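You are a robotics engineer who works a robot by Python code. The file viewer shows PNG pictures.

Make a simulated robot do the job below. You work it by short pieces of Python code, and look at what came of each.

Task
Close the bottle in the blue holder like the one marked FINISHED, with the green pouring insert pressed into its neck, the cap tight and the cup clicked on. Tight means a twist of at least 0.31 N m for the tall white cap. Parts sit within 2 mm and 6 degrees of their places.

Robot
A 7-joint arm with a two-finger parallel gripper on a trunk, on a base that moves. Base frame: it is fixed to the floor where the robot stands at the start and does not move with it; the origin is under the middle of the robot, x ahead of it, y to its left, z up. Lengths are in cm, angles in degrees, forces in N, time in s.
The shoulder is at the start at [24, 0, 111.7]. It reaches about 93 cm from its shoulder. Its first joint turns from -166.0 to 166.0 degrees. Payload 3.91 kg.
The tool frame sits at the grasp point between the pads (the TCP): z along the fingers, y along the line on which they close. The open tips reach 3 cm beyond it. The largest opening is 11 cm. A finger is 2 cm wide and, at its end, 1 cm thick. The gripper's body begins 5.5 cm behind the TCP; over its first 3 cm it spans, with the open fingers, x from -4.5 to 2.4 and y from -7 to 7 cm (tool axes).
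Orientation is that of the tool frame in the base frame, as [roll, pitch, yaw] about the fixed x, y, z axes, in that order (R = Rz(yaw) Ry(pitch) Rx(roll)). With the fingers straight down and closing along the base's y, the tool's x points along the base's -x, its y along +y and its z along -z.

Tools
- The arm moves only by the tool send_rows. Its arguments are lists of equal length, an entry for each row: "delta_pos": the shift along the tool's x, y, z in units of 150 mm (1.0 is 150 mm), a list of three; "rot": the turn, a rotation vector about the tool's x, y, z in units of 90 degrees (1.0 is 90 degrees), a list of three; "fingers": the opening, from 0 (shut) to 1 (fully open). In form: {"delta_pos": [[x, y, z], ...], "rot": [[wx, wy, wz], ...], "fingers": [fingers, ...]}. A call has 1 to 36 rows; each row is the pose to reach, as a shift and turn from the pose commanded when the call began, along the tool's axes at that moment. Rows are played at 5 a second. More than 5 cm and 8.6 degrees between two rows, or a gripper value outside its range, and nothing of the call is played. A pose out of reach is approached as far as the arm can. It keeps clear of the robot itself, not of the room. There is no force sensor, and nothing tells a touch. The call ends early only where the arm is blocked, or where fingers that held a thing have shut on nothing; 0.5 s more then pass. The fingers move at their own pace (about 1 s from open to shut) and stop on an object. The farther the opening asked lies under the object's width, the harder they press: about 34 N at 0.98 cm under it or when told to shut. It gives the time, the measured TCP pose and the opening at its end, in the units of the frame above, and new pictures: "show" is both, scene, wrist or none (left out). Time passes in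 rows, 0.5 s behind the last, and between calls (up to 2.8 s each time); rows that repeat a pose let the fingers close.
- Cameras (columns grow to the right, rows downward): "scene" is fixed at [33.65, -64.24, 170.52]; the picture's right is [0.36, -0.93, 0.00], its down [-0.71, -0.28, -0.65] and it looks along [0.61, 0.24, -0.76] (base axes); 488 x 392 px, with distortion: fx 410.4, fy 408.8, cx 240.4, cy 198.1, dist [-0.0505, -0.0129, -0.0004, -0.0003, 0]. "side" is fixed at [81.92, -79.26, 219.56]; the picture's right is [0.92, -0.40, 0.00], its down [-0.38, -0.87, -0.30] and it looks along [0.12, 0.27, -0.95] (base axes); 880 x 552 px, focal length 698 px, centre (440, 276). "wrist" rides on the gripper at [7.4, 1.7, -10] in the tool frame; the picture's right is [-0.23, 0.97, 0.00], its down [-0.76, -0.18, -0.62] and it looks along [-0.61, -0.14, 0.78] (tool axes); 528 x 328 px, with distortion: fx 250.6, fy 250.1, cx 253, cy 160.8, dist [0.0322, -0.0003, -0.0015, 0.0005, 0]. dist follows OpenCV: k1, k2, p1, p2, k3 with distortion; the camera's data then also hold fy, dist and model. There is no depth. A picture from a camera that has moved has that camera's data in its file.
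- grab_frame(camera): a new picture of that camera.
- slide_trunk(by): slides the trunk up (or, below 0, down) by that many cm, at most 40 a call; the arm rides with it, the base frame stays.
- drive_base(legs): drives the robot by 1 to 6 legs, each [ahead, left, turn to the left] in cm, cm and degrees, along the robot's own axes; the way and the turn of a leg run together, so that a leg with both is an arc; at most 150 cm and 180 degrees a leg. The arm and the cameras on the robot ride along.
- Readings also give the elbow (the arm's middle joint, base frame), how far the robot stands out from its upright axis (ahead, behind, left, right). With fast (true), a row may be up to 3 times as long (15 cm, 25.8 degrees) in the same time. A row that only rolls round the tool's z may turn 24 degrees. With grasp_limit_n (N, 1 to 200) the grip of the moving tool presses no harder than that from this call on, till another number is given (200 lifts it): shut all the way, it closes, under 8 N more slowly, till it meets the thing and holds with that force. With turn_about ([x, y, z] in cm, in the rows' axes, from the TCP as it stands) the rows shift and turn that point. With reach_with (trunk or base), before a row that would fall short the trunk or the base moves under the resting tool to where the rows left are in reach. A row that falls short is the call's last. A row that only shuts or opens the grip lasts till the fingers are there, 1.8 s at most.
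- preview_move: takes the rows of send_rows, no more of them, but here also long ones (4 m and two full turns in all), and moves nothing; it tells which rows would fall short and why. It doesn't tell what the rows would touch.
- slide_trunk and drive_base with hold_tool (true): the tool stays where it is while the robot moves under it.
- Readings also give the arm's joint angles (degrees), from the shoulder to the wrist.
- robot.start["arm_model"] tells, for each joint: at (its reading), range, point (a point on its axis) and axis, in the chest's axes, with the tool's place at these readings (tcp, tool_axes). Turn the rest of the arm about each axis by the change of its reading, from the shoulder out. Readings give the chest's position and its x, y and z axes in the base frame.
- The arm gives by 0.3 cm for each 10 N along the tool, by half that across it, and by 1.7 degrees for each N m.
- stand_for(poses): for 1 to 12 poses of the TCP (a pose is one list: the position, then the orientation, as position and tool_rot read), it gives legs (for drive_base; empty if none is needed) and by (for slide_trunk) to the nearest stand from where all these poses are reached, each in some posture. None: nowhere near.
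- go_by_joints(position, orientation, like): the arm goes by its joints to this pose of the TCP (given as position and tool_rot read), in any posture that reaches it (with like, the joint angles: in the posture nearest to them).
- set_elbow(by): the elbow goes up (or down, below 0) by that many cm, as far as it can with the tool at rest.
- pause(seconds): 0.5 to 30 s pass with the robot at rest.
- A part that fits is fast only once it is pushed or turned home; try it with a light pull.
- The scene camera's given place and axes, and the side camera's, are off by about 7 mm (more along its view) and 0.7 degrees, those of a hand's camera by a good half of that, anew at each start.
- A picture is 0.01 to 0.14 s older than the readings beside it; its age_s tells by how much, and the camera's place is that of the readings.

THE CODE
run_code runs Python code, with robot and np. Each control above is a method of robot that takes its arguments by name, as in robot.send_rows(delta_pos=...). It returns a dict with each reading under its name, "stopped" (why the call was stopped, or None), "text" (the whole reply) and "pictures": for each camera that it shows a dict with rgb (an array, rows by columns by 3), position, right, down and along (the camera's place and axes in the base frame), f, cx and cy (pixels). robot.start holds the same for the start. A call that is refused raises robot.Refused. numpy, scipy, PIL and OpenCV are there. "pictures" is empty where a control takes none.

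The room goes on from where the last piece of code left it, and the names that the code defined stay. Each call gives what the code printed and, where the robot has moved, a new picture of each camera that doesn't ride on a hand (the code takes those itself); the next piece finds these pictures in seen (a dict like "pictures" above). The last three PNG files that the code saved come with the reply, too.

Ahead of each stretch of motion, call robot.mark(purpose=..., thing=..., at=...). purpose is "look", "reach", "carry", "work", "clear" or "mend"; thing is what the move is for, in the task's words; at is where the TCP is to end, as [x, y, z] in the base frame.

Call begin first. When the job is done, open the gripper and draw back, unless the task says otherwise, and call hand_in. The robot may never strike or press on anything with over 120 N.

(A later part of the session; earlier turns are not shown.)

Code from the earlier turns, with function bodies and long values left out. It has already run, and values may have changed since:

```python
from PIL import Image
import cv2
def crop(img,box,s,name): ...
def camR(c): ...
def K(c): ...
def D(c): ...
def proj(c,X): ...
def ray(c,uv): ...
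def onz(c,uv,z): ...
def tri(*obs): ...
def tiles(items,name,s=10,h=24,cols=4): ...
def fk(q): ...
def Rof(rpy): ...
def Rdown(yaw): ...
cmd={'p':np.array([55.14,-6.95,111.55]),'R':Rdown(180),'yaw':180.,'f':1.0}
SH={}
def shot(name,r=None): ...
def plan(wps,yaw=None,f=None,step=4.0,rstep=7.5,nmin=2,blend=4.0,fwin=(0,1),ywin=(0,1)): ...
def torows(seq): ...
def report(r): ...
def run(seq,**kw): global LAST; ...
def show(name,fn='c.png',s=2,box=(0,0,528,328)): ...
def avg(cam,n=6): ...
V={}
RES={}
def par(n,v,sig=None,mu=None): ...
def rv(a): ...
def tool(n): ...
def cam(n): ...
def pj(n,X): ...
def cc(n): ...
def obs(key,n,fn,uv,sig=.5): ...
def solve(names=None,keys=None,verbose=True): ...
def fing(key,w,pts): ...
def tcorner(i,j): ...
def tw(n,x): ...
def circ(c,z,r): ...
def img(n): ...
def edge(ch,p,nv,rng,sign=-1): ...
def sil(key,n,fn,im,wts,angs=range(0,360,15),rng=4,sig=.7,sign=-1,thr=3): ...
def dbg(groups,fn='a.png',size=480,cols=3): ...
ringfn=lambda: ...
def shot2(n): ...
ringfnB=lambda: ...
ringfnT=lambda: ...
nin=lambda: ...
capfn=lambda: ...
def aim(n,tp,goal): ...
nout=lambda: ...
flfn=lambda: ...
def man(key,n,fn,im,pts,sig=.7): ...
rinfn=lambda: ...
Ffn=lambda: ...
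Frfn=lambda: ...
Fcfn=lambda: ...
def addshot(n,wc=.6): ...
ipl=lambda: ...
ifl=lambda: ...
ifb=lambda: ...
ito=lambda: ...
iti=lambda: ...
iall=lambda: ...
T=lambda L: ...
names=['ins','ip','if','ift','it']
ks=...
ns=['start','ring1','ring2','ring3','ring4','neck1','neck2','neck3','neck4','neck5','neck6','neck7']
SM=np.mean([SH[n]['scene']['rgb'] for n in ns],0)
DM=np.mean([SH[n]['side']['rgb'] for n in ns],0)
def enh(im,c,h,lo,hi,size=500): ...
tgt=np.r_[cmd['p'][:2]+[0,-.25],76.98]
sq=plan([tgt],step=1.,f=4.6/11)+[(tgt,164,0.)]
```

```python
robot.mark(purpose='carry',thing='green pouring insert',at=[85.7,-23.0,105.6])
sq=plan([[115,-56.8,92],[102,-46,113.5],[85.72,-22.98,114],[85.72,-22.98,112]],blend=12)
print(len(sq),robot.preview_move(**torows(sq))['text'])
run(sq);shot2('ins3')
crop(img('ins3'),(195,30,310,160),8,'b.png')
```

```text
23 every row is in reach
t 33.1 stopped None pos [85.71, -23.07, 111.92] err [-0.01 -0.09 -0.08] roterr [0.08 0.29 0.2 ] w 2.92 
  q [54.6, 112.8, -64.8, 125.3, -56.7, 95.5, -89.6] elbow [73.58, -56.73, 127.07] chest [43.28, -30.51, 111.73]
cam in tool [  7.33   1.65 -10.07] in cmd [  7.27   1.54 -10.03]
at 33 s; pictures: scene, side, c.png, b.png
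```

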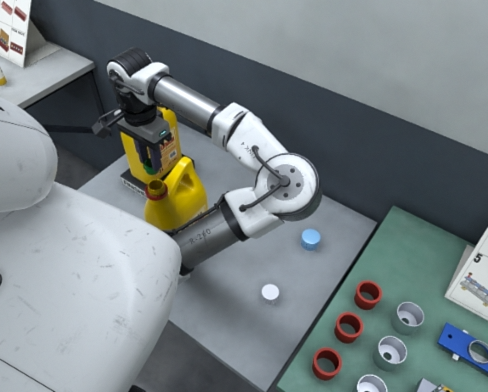

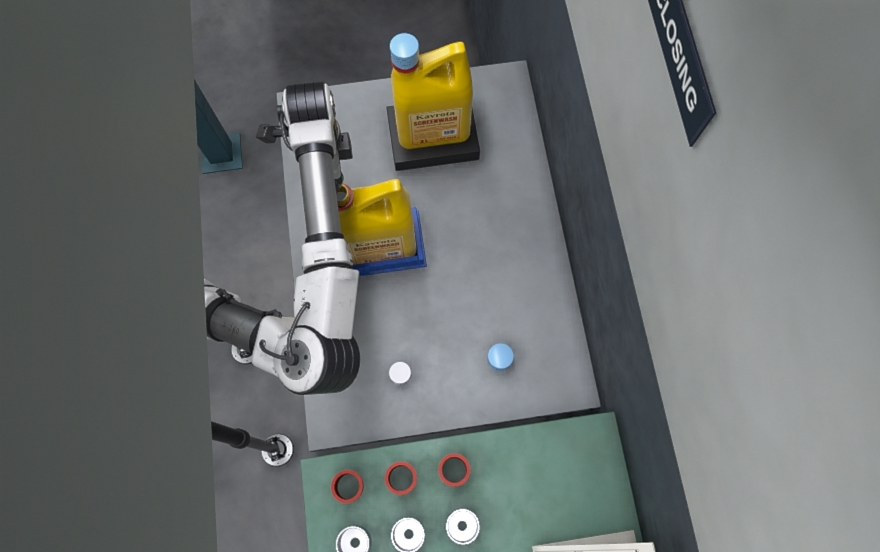

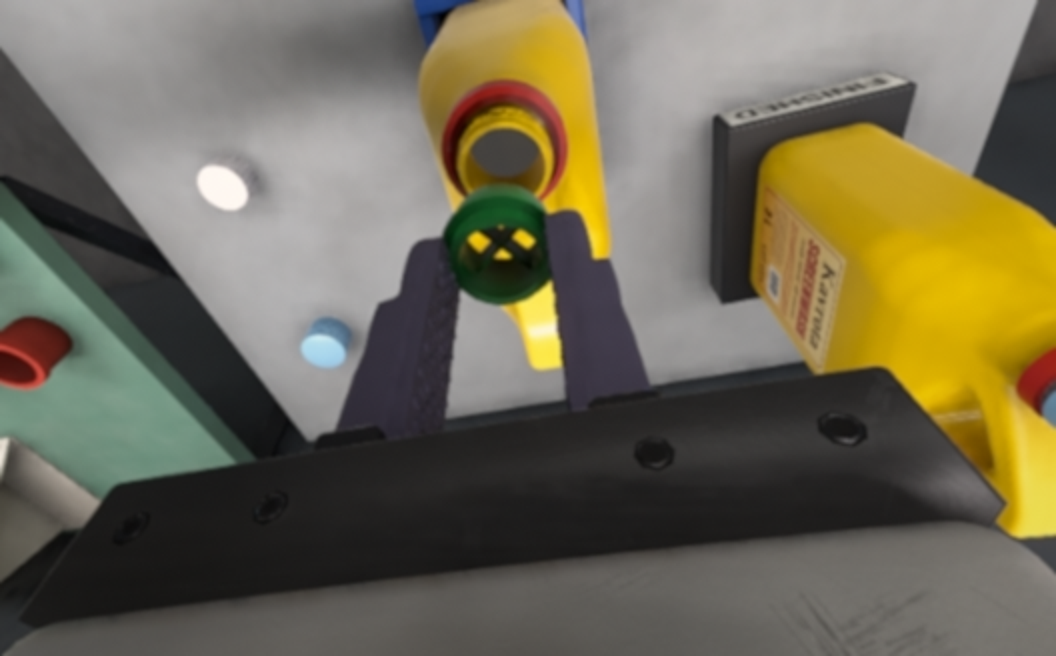

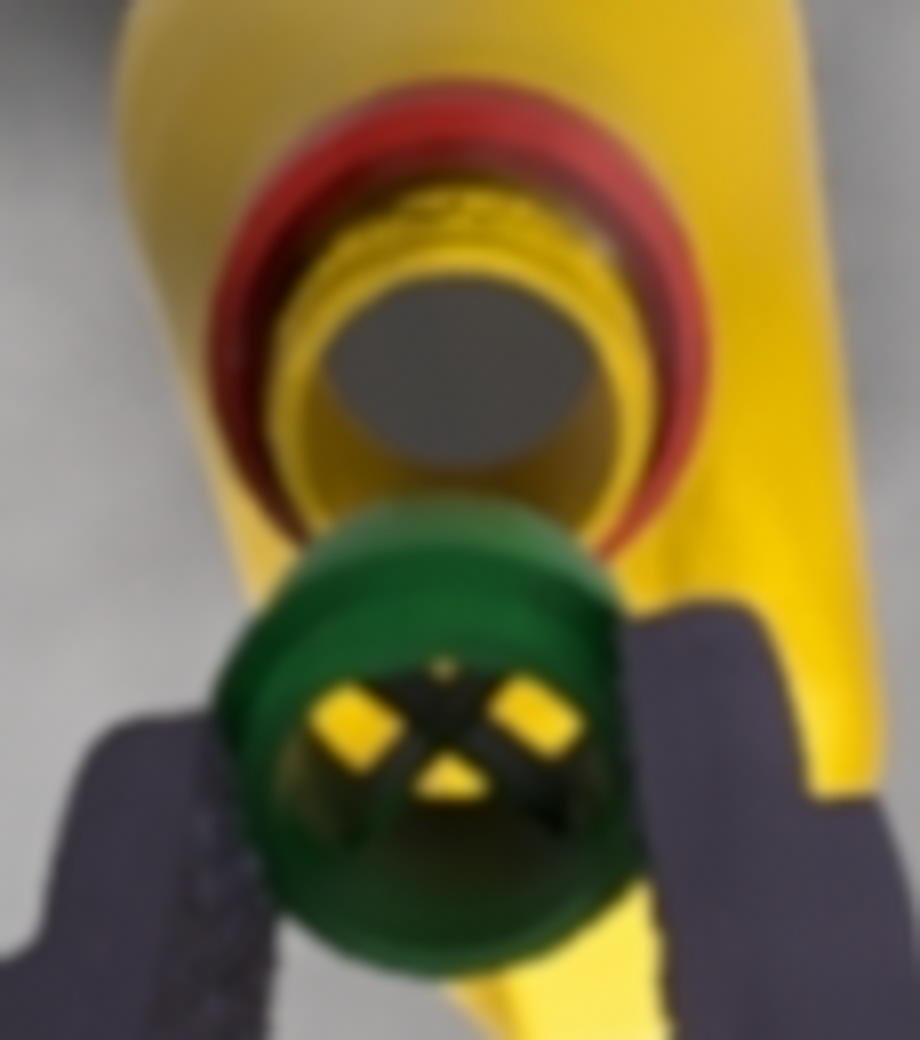

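```python
par('insT',[0,0,2.42],[1,1,.1])
itoT=lambda:circ(V['insT'],V['insT'][2],V['it'][1]);itiT=lambda:circ(V['insT'],V['insT'][2],V['it'][2])
iplT=lambda:circ(V['insT'],V['insT'][2]+V['it'][0],V['ip'][0])
T=lambda L:[(200+x/8,65+y/8) for x,y in L]
man('itiT','tool',itiT,img('ins2'),T([(400,387),(238,520),(290,422),(515,422),(560,475)]),.5)
man('itoT','tool',itoT,img('ins2'),T([(400,346),(198,520),(260,394),(535,385),(405,700),(280,662),(540,655)]),.5)
sil('iplT','tool',iplT,img('ins3'),[1,0,0],rng=4,sign=1,angs=range(230,311,10))
solve(['insT'],['itiT','itoT','iplT'])
def fitneck(n,angs_in=None,angs_ring=range(150,391,10),pts=None):
    par('nb',V['nb'] if 'nb' in V else V['neck'][:2])
    nin2=lambda:circ(V['nb'],V['neck'][2],V['nri'][0])
    rg=lambda:np.vstack([circ(V['nb'],99.84+z,V['ringd'][0]) for z in(0,V['ringd'][1])])
    ks=['nr'+n]
    for it in range(2):
        sil('nr'+n,n,rg,img(n),[0,1,0],rng=5,sign=1,angs=angs_ring,sig=.5)
        if angs_in is not None: sil('ni'+n,n,nin2,img(n),[.5,.5,0],rng=4,sign=1,angs=angs_in,sig=.5);ks=['nr'+n,'ni'+n]
        solve(['nb'],ks,verbose=it)
    print('tool',tool(n)[0].round(2));return ks
sil('capins3','ins3',capfn,img('ins3'),[.3,.5,.2],rng=3);print(RES['capins3']().round(1))
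k1=fitneck('ins3',range(150,391,10))
print('plug bottom',tw('ins3',V['insT']+[0,0,V['it'][0]]).round(2))
dbg([k1,['itiT','itoT','iplT']],size=600)
print(pj('ins3',np.r_[V['Pr'],V['tz']]),pj('ins3',V['Pl']))
tiles([(img('ins3'),(360,62)),(img('ins3'),(452,42)),(SH['ins3']['scene']['rgb'],(152,176))],'b.png',s=12,h=20,cols=3)
# has the bottle moved? neck in the fixed cameras now against the start
nb0=V['nb'].copy()
for n in('scene','side'):
    for nm,im in(('start',img(n)),('now',SH['ins1'][n]['rgb'])):
        par('tmp',V['neck'][:2]);sil('tmp',n,lambda:circ(V['tmp'],V['neck'][2],V['nri'][0]),im,[.5,.5,0],rng=2,sign=1);solve(['tmp'],['tmp'],verbose=False);print(n,nm,V['tmp'].round(2))
RES.pop('tmp');V.pop('tmp')
```

```text
insT [-0.07 -0.03  2.56] +- [0.04 0.02 0.08]
{'itiT': 1.3, 'itoT': 0.7, 'iplT': 3.3}
[-0.2  0.   0.  -0.2 -0.2 -0.4 -0.4 -0.5 -0.4 -0.5 -0.4 -0.2  0.   0.2
  0.2  0.2  0.   0.   0.2  0.2  0.2  0.2  0.2  0. ]
nb [ 85.75 -23.  ] +- [0.01 0.01]
{'nrins3': 1.0, 'niins3': 0.6}
tool [ 85.71 -23.11 111.94]
plug bottom [ 85.75 -23.16 106.82]
[[356.97336196  57.03743272]] [[458.65047434  40.74356967]]
scene start [ 85.63 -23.02]
scene now [ 85.64 -23.01]
side start [ 85.67 -22.98]
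side now [ 85.67 -22.98]
at 33 s; pictures: a.png, b.png
```

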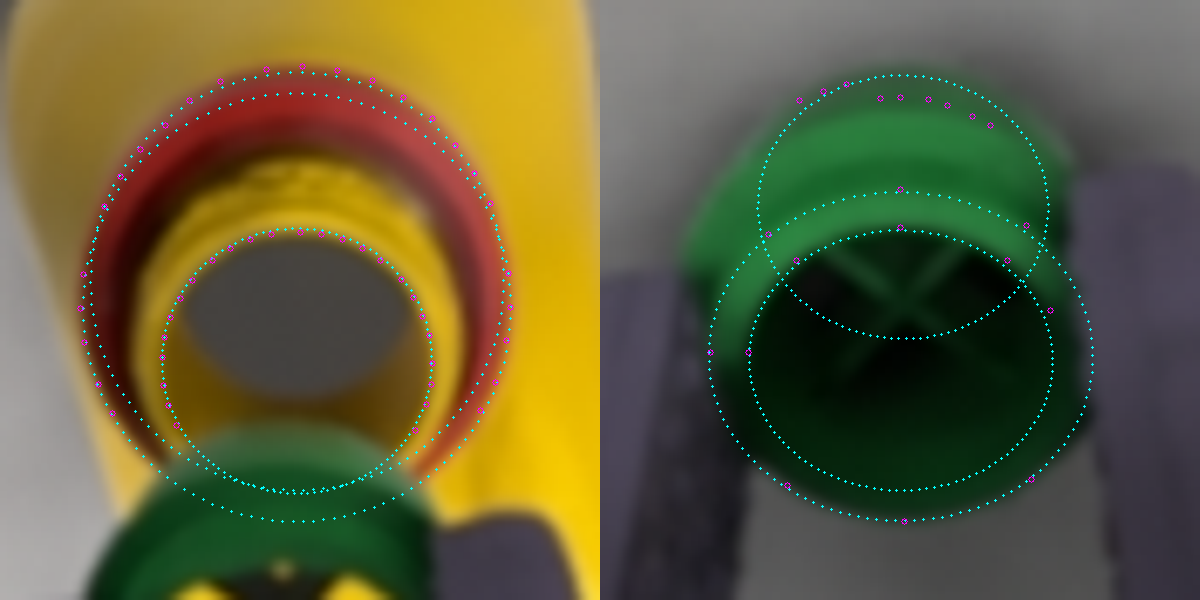

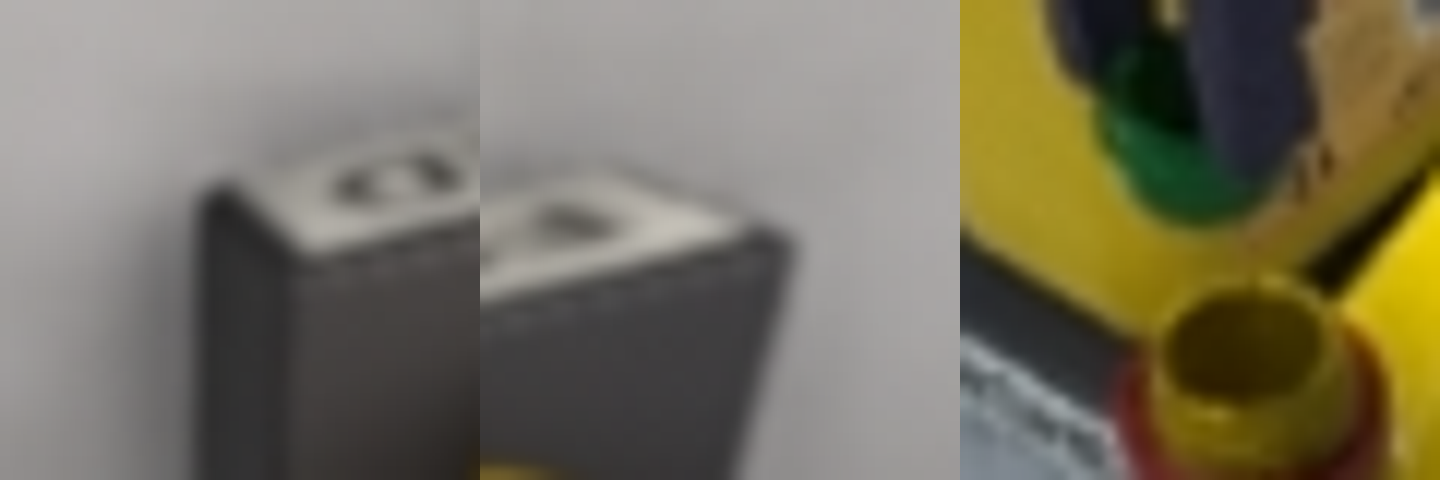

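```python
RES.pop('iplT')
p0=cmd['p'].copy();d=np.array([0,.15,0])
run([(p0+d+[0,0,-z],164,0) for z in(.8,2.2,3.5,4.4,4.95,5.3)]);shot2('ins4')
crop(img('ins4'),(195,40,310,170),8,'b.png')
k1=fitneck('ins4',None,range(170,351,10));print('plug bottom',tw('ins4',V['insT']+[0,0,2.4]).round(2))
tiles([(SH['ins4']['scene']['rgb'],(154,184))],'a.png',s=14,h=20,cols=1)
```

```text
t 34.8 stopped None pos [85.67, -23.02, 106.72] err [-0.05 -0.19  0.02] roterr [-0.08  0.44  0.2 ] w 2.92 
  q [53.9, 109.8, -71.3, 129.6, -62.6, 91.1, -87.9] elbow [74.32, -57.1, 124.75] chest [43.26, -30.52, 111.74]
cam in tool [  7.26   1.83 -10.13] in cmd [  7.19   1.64 -10.19]
nb [ 85.67 -22.98] +- [0.01 0.01]
{'nrins4': 0.7}
tool [ 85.75 -22.97 106.77]
plug bottom [ 85.77 -23.02 101.81]
at 35 s; pictures: scene, side, c.png, b.png, a.png
```

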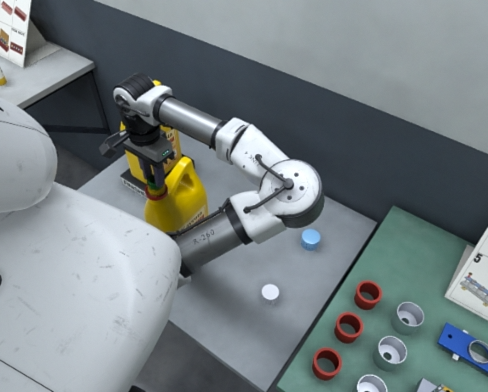

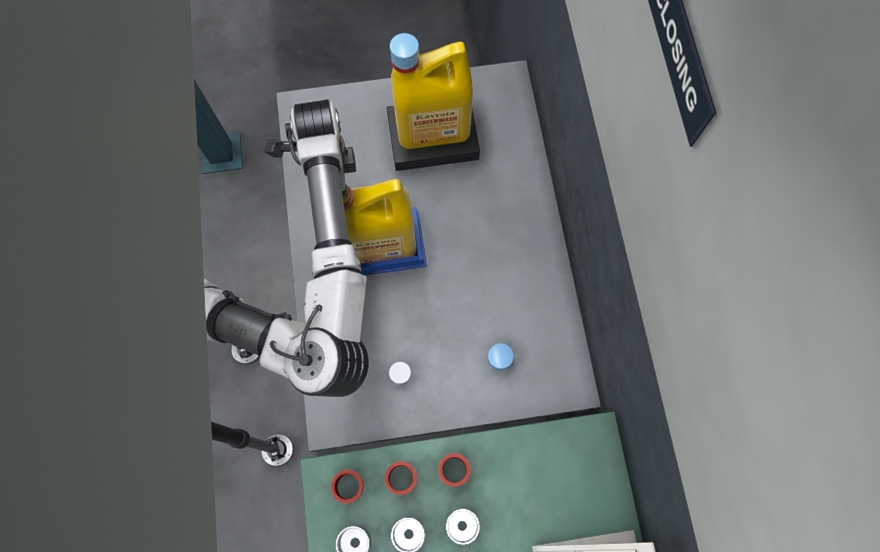

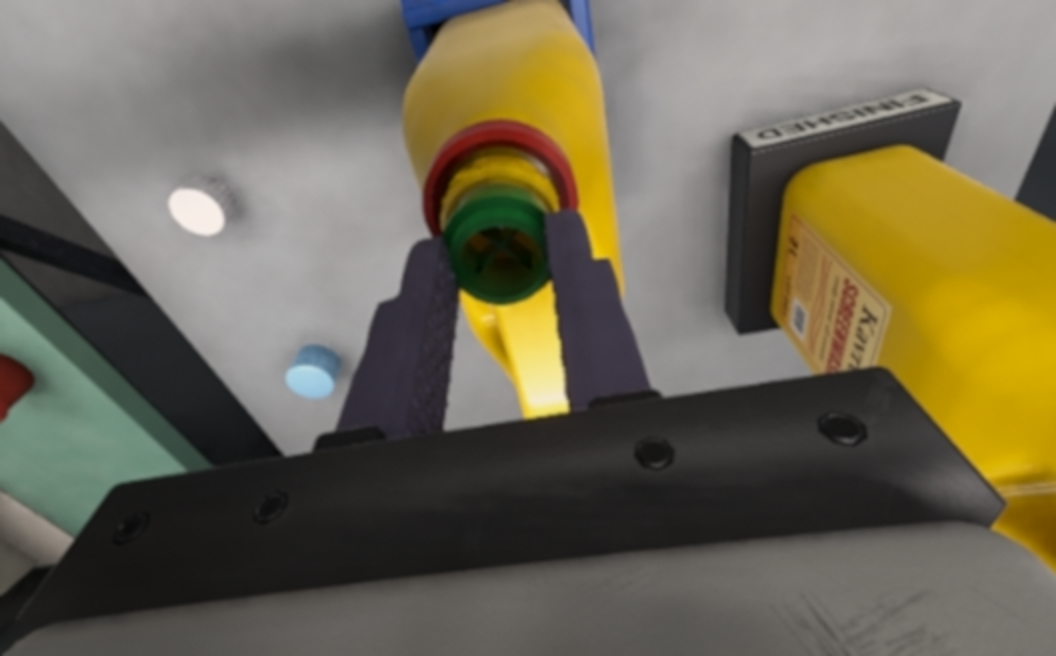

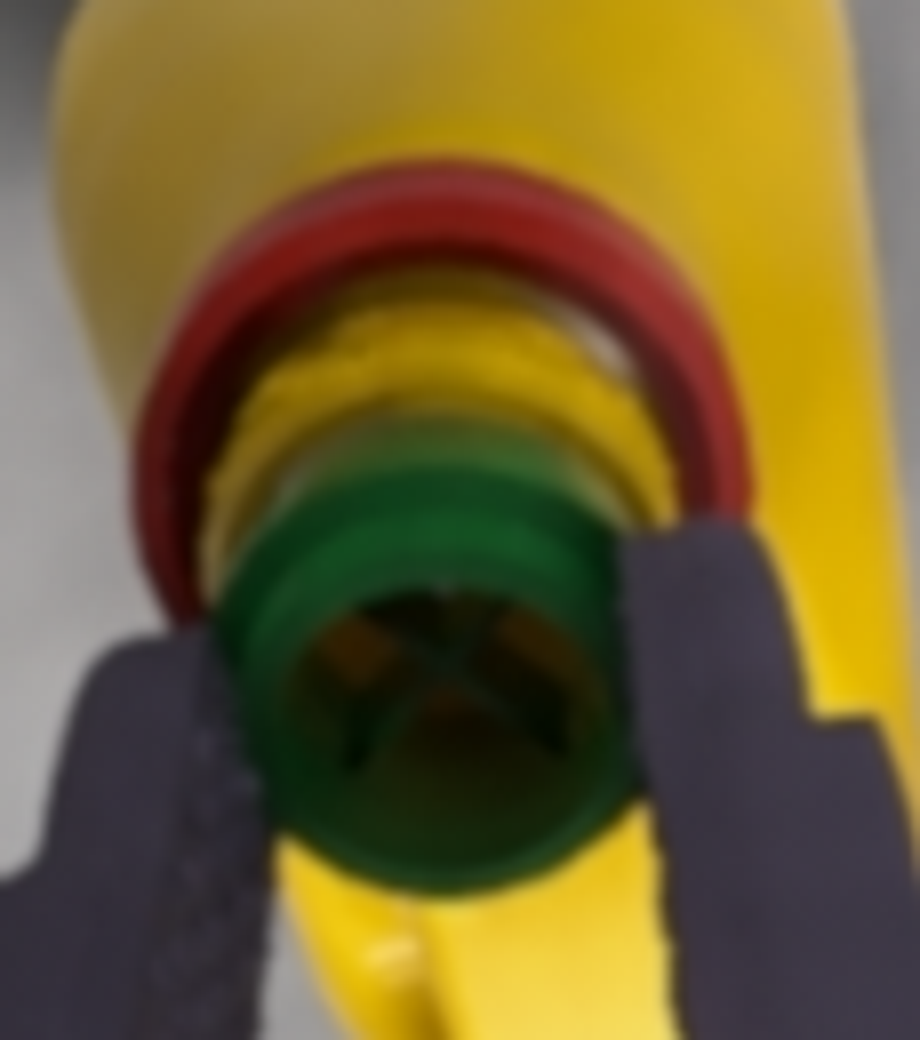

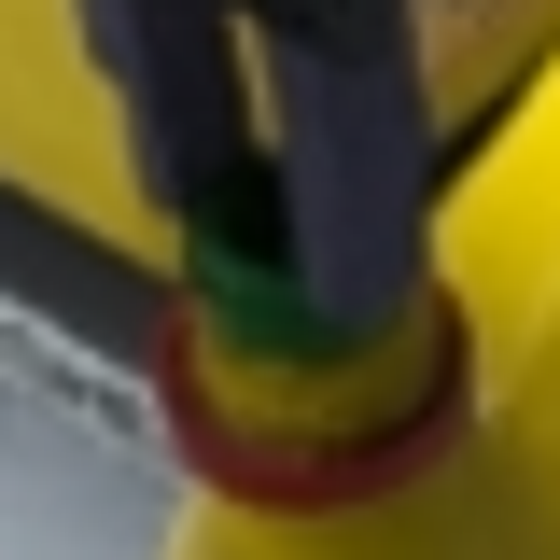

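```python
robot.mark(purpose='work',thing='green pouring insert',at=[85.68,-22.98,105.5])
p0=cmd['p'].copy()+[-.05,.02,0]
run([(np.r_[p0[:2],z],164,0) for z in(106.3,105.85,105.4,104.95,104.65)]);shot2('ins5')
crop(img('ins5'),(195,40,310,170),8,'b.png')
k1=fitneck('ins5',None,range(170,351,10))
tiles([(SH['ins5']['scene']['rgb'],(154,184))],'a.png',s=14,h=20,cols=1)
```

```text
t 35.9 stopped None pos [85.65, -23.05, 105.57] err [-0.02 -0.24  0.92] roterr [0.05 0.19 0.3 ] w 2.92 
  q [53.8, 109.0, -72.9, 130.6, -64.5, 90.0, -87.5] elbow [74.8, -57.4, 124.53] chest [43.06, -30.4, 111.73]
cam in tool [ 7.34  1.85 -9.93] in cmd [  7.27   1.58 -10.88]
nb [ 85.64 -22.95] +- [0.01 0.01]
{'nrins5': 1.0}
tool [ 85.68 -22.97 105.51]
at 36 s; pictures: scene, side, c.png, b.png, a.png
```

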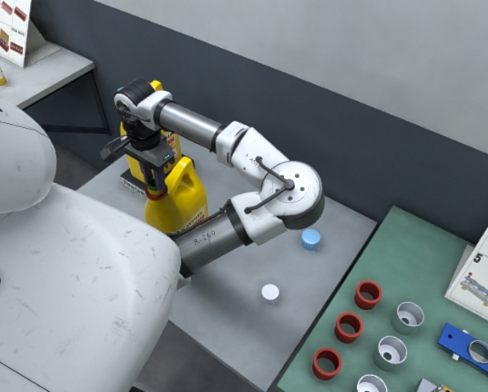

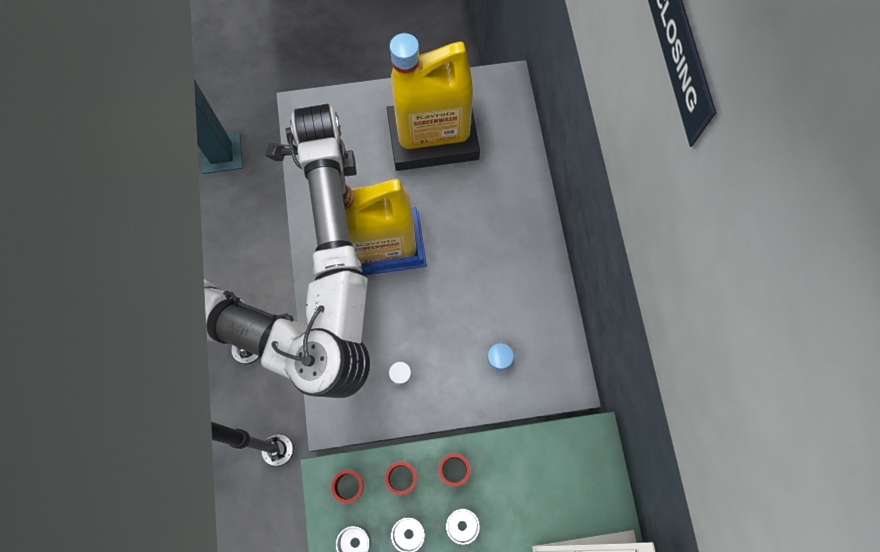

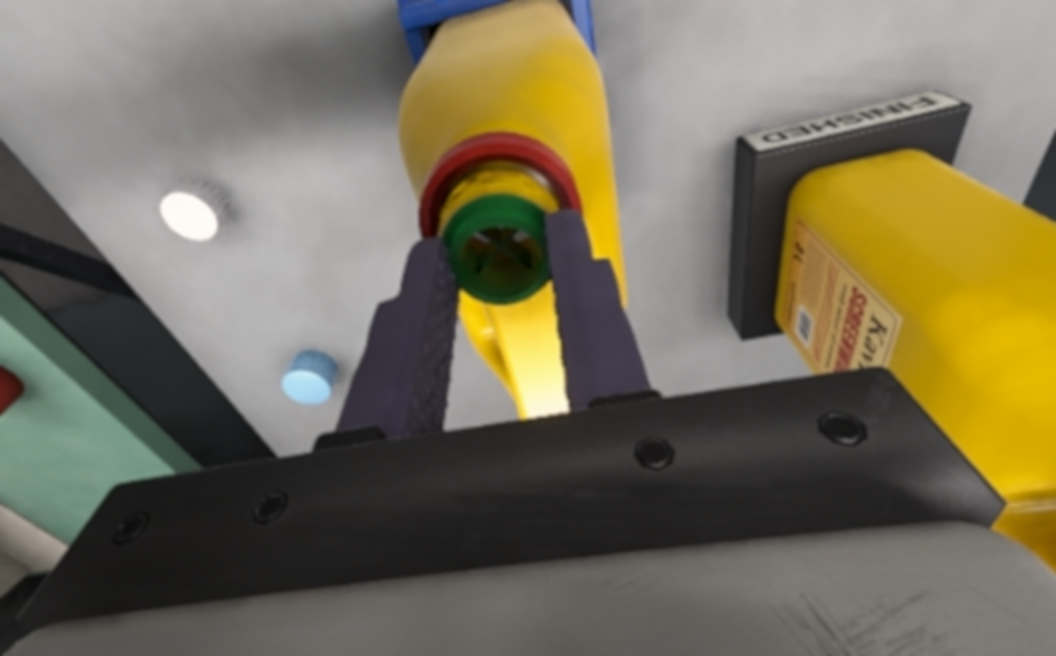

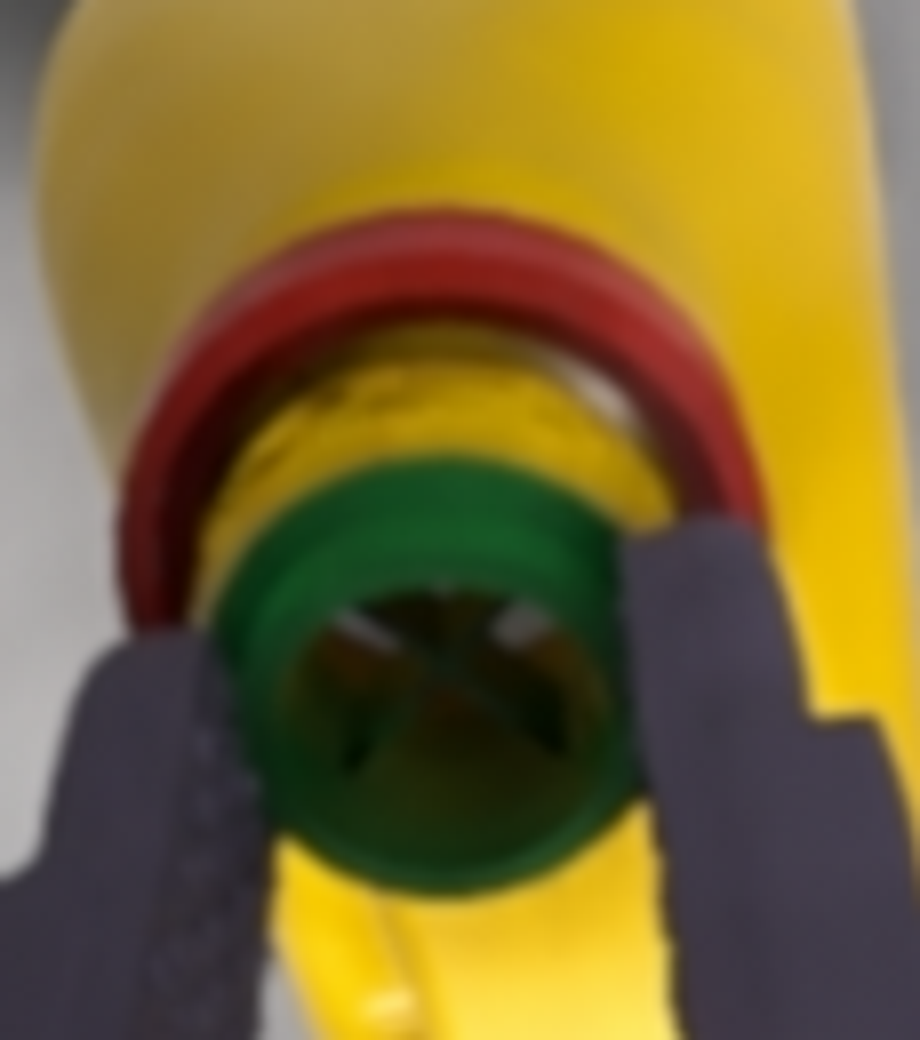

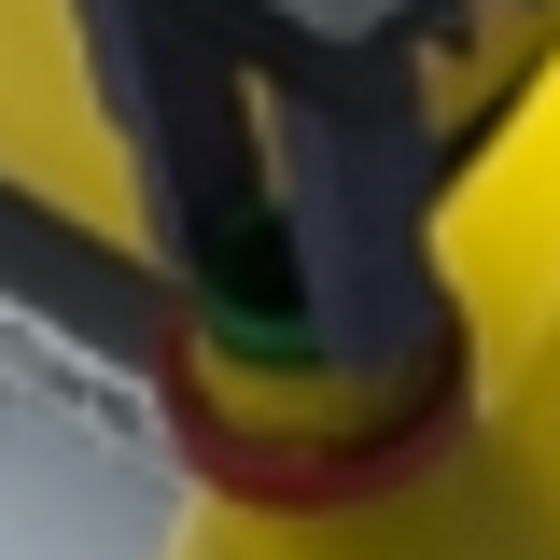

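```python
p0=cmd['p'].copy()
run([(np.r_[p0[:2],z],164,0) for z in(105.2,105.6,105.75)]);shot2('ins6')
def topedge(n,u=250,v0=55,v1=80):
    q,g,ok=edge(img(n).astype(float)[:,:,1],np.array([u,(v0+v1)/2]),np.array([0,1.]),(v1-v0)/2,-1);return q[1]
print([(n,topedge(n)) for n in('ins4','ins5','ins6')],tool('ins6')[0])
tiles([(img('ins5'),(250,105)),(img('ins6'),(250,105))],'b.png',s=6,h=55,cols=2)
```

```text
t 36.7 stopped None pos [85.67, -23.05, 105.57] err [ 0.   -0.24 -0.18] roterr [0.08 0.29 0.3 ] w 2.92 
  q [54.0, 109.1, -72.4, 130.7, -64.1, 90.2, -87.5] elbow [74.45, -57.72, 124.29] chest [43.17, -30.37, 111.71]
cam in tool [  7.41   1.75 -10.09] in cmd [ 7.3   1.48 -9.95]
[('ins4', np.float64(59.75)), ('ins5', np.float64(65.875)), ('ins6', np.float64(66.0))] [ 85.63504084 -23.01756636 105.59794373]
at 37 s; pictures: scene, side, c.png, b.png
```

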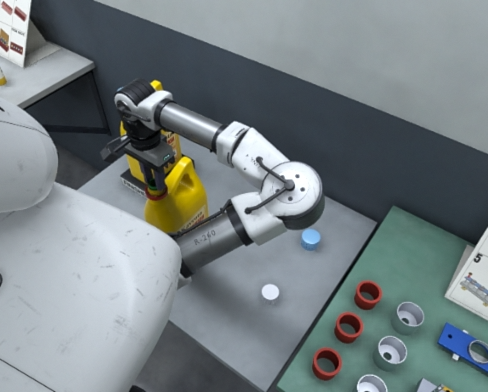

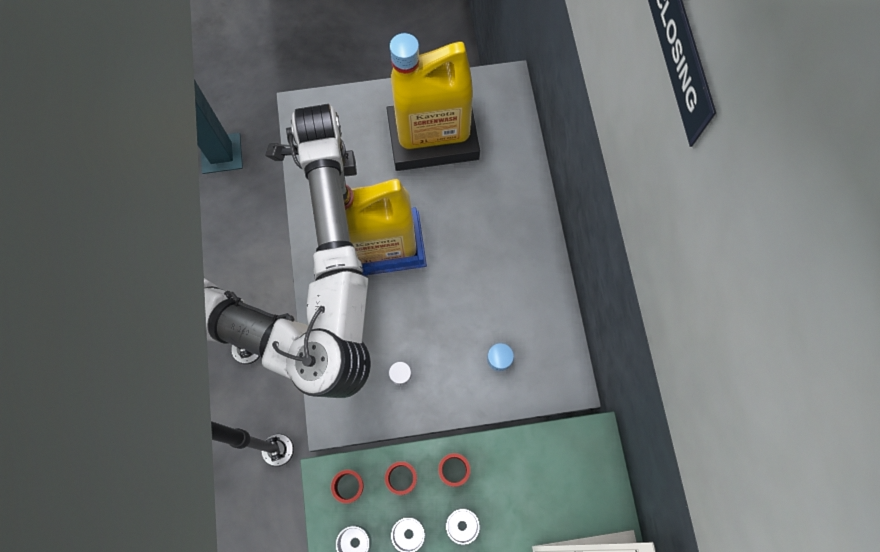

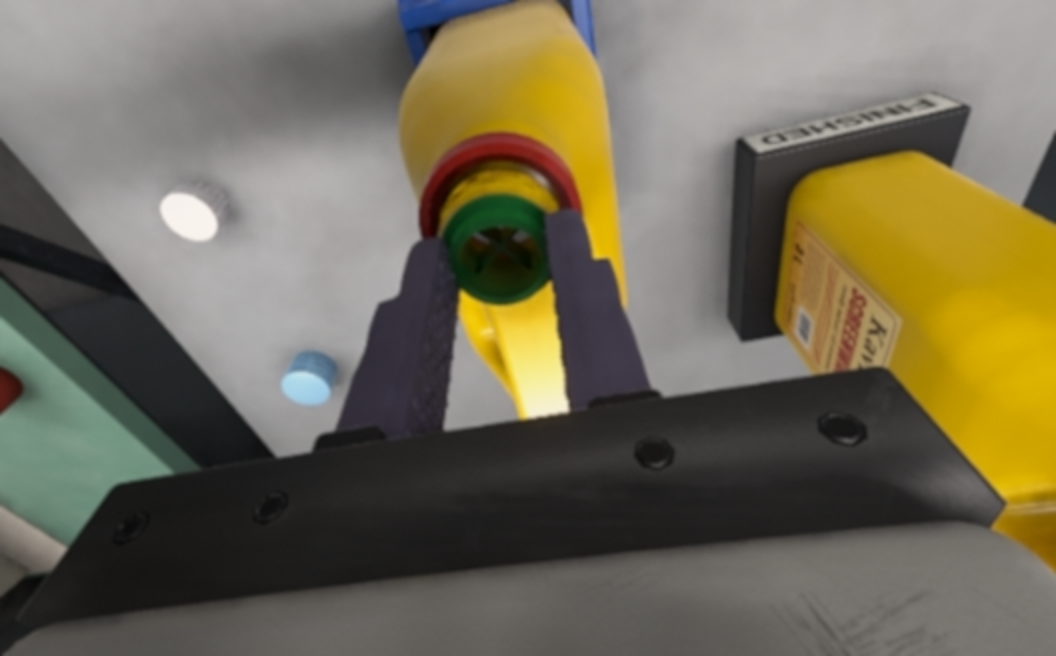

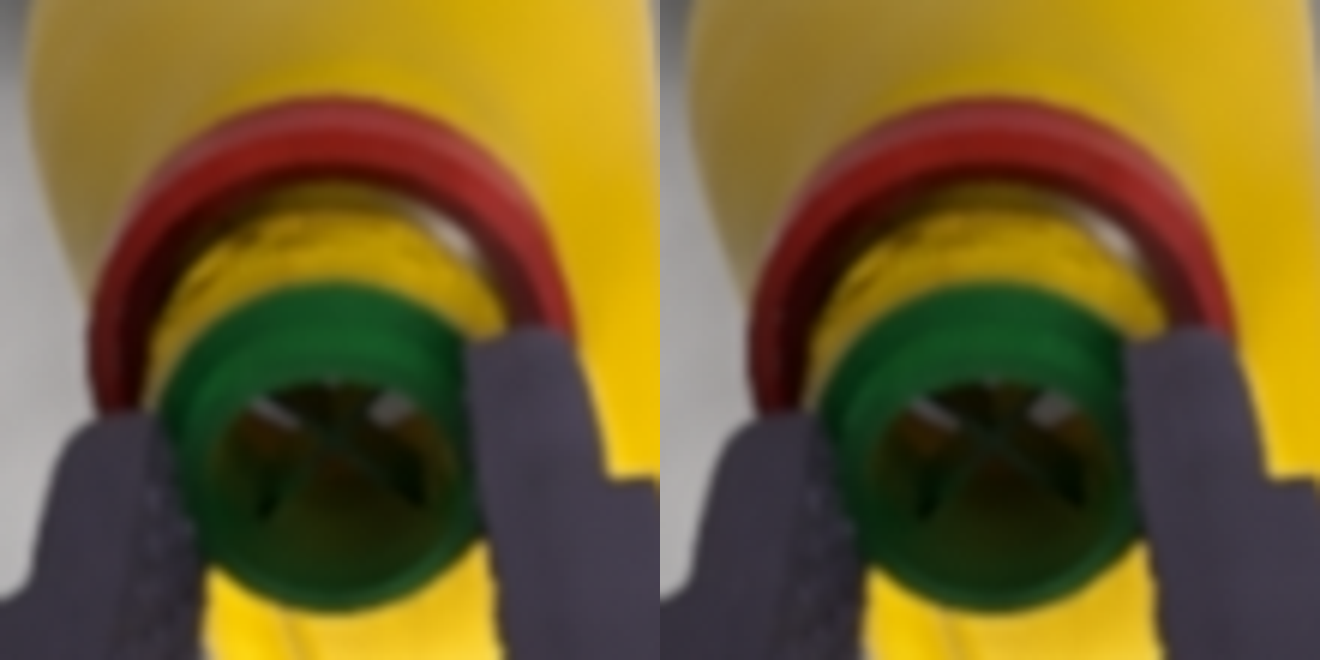

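```python
print(V['cap'],V['capr'])
p0=cmd['p'].copy()
robot.mark(purpose='clear',thing='green pouring insert',at=[85.67,-22.85,105.75])
run([(p0,164,4.6/11)])
robot.mark(purpose='reach',thing='tall white cap',at=[83.6,-53.2,76.2])
sq=plan([[85.67,-22.85,111],[83.65,-51,109],[83.65,-53.15,80]],yaw=176,f=6.6/11,blend=14)
print([tuple(p.round(1)) for p,_,_ in sq][:10])
print(len(sq),robot.preview_move(**torows(sq))['text'])
run(sq);shot2('cap1')
crop(img('cap1'),(195,45,310,160),8,'b.png')
tiles([(avg('scene'),(156,188)),(avg('side'),(339,195))],'a.png',s=14,h=20,cols=2)
```

```text
[ 83.63843327 -53.3249582   74.9441611 ] [2.26148233]
t 37.7 stopped None pos [85.75, -22.92, 105.76] err [ 0.08 -0.11  0.01] roterr [ 0.08  0.29 -0.2 ] w 4.58 
  q [54.1, 109.6, -72.5, 130.5, -63.7, 89.8, -87.3] elbow [74.5, -57.08, 124.7] chest [43.18, -30.52, 111.74]
[(np.float64(85.7), np.float64(-22.8), np.float64(106.2)), (np.float64(85.7), np.float64(-22.8), np.float64(107.6)), (np.float64(85.6), np.float64(-23.7), np.float64(109.4)), (np.float64(85.4), np.float64(-26.8), np.float64(110.1)), (np.float64(85.1), np.float64(-30.6), np.float64(110.3)), (np.float64(84.8), np.float64(-34.3), np.float64(110.2)), (np.float64(84.6), np.float64(-38.1), np.float64(109.9)), (np.float64(84.3), np.float64(-41.8), np.float64(109.2)), (np.float64(84.1), np.float64(-45.3), np.float64(107.7)), (np.float64(83.9), np.float64(-48.2), np.float64(105.3))]
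19 every row is in reach
t 41.9 stopped None pos [83.73, -53.34, 80.1] err [ 0.08 -0.19  0.1 ] roterr [-0.19  0.21 -0.2 ] w 6.64 
  q [96.1, 84.7, -105.7, 125.1, -103.6, 80.6, -147.8] elbow [51.14, -66.77, 107.78] chest [43.21, -30.41, 111.66]
cam in tool [  7.22   1.66 -10.1 ] in cmd [  7.08   1.54 -10.22]
at 42 s; pictures: scene, side, c.png, b.png, a.png
```

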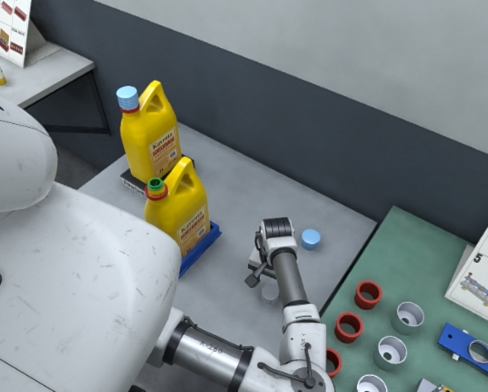

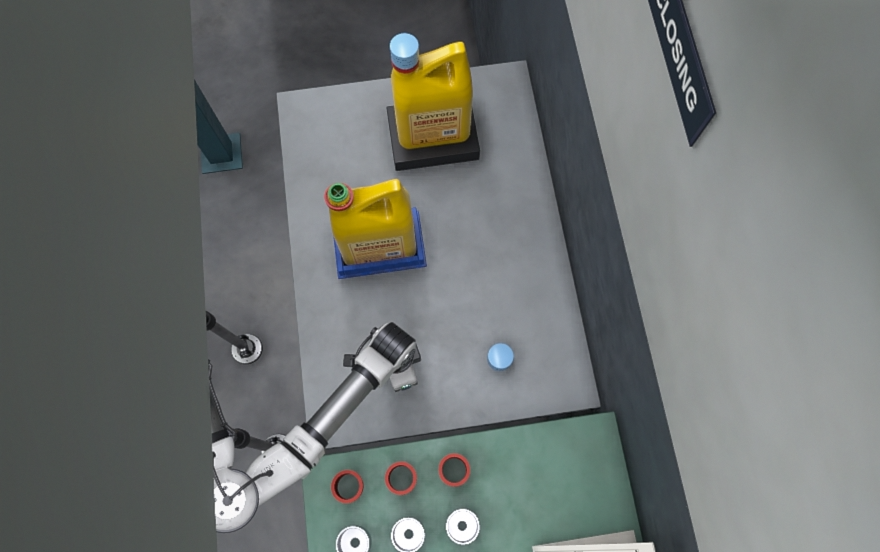

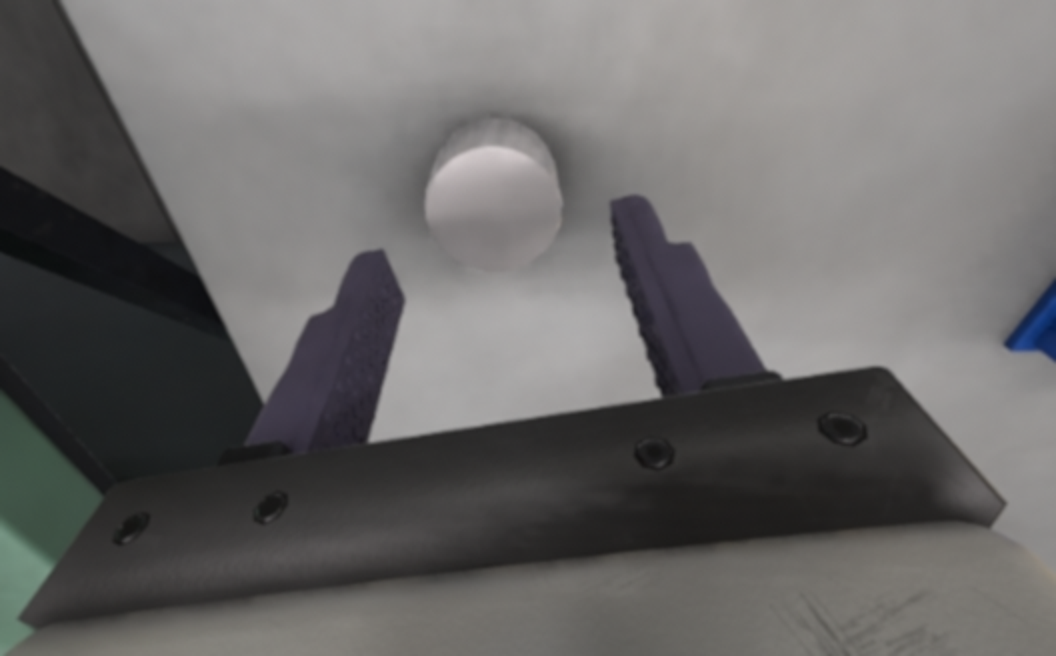

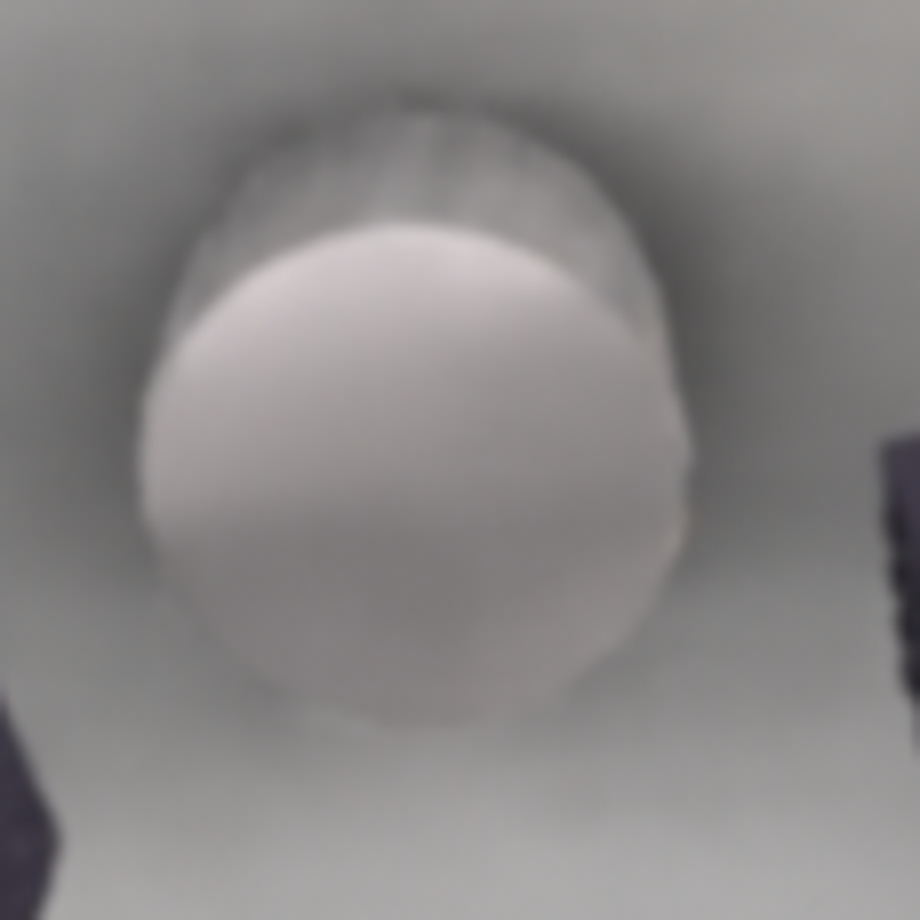

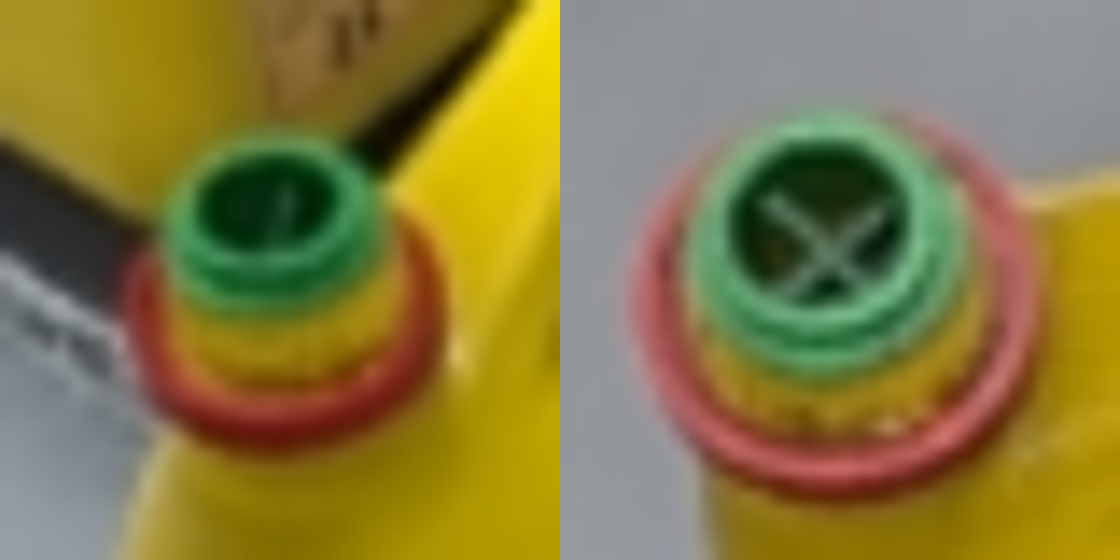

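```python
T=lambda L:[(195+x/8,45+y/8) for x,y in L]
par('capB',V['cap'].copy(),[1,1,.1]);par('capRB',2.26,.03)
cB=lambda:circ(V['capB'],V['capB'][2],V['capRB'][0]);cBb=lambda:circ(V['capB'],V['tz'][0],V['capRB'][0])
man('cB','cap1',cB,img('cap1'),T([(410,222),(280,258),(540,257),(180,345),(139,470),(690,470),(150,535),(680,550),(410,727),(600,660)]))
man('cBb','cap1',cBb,img('cap1'),T([(430,108),(560,150),(640,250),(260,170)]),1.)
solve(['capB','capRB'],['cB','cBb']);p,R=tool('cap1');print(p)
dbg([['cB','cBb']])
tgt=cmd['p']+np.r_[V['capB'][:2],V['tz'][0]+4.05]-p;print(tgt)
assert np.linalg.norm(tgt[:2]-cmd['p'][:2])<.7
robot.mark(purpose='reach',thing='tall white cap',at=tgt.round(2).tolist())
run(plan([tgt],step=1.4,f=6.0/11)+[(tgt,176,0.)]);shot2('cap2')
crop(img('cap2'),(195,65,310,180),8,'b.png');print(tool('cap2')[0])
```

```text
capB [ 83.55 -53.57  74.91] +- [0.04 0.02 0.08]
capRB [2.25] +- [0.02]
{'cB': 0.4, 'cBb': 0.3}
[ 83.80572665 -53.37256497  80.13547243]
[ 83.3978329  -53.34988852  75.90051418]
t 44.2 stopped None pos [83.4, -53.47, 75.88] err [ 0.   -0.12 -0.02] roterr [-0.29  0.12 -0.1 ] w 4.43 
  q [95.8, 82.3, -111.0, 122.6, -108.2, 77.2, -148.4] elbow [50.97, -66.66, 105.48] chest [43.2, -30.42, 111.66]
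cam in tool [  7.16   1.61 -10.11] in cmd [  7.13   1.56 -10.09]
[ 83.49764724 -53.52840463  75.91132754]
at 44 s; pictures: scene, side, a.png, c.png, b.png
```

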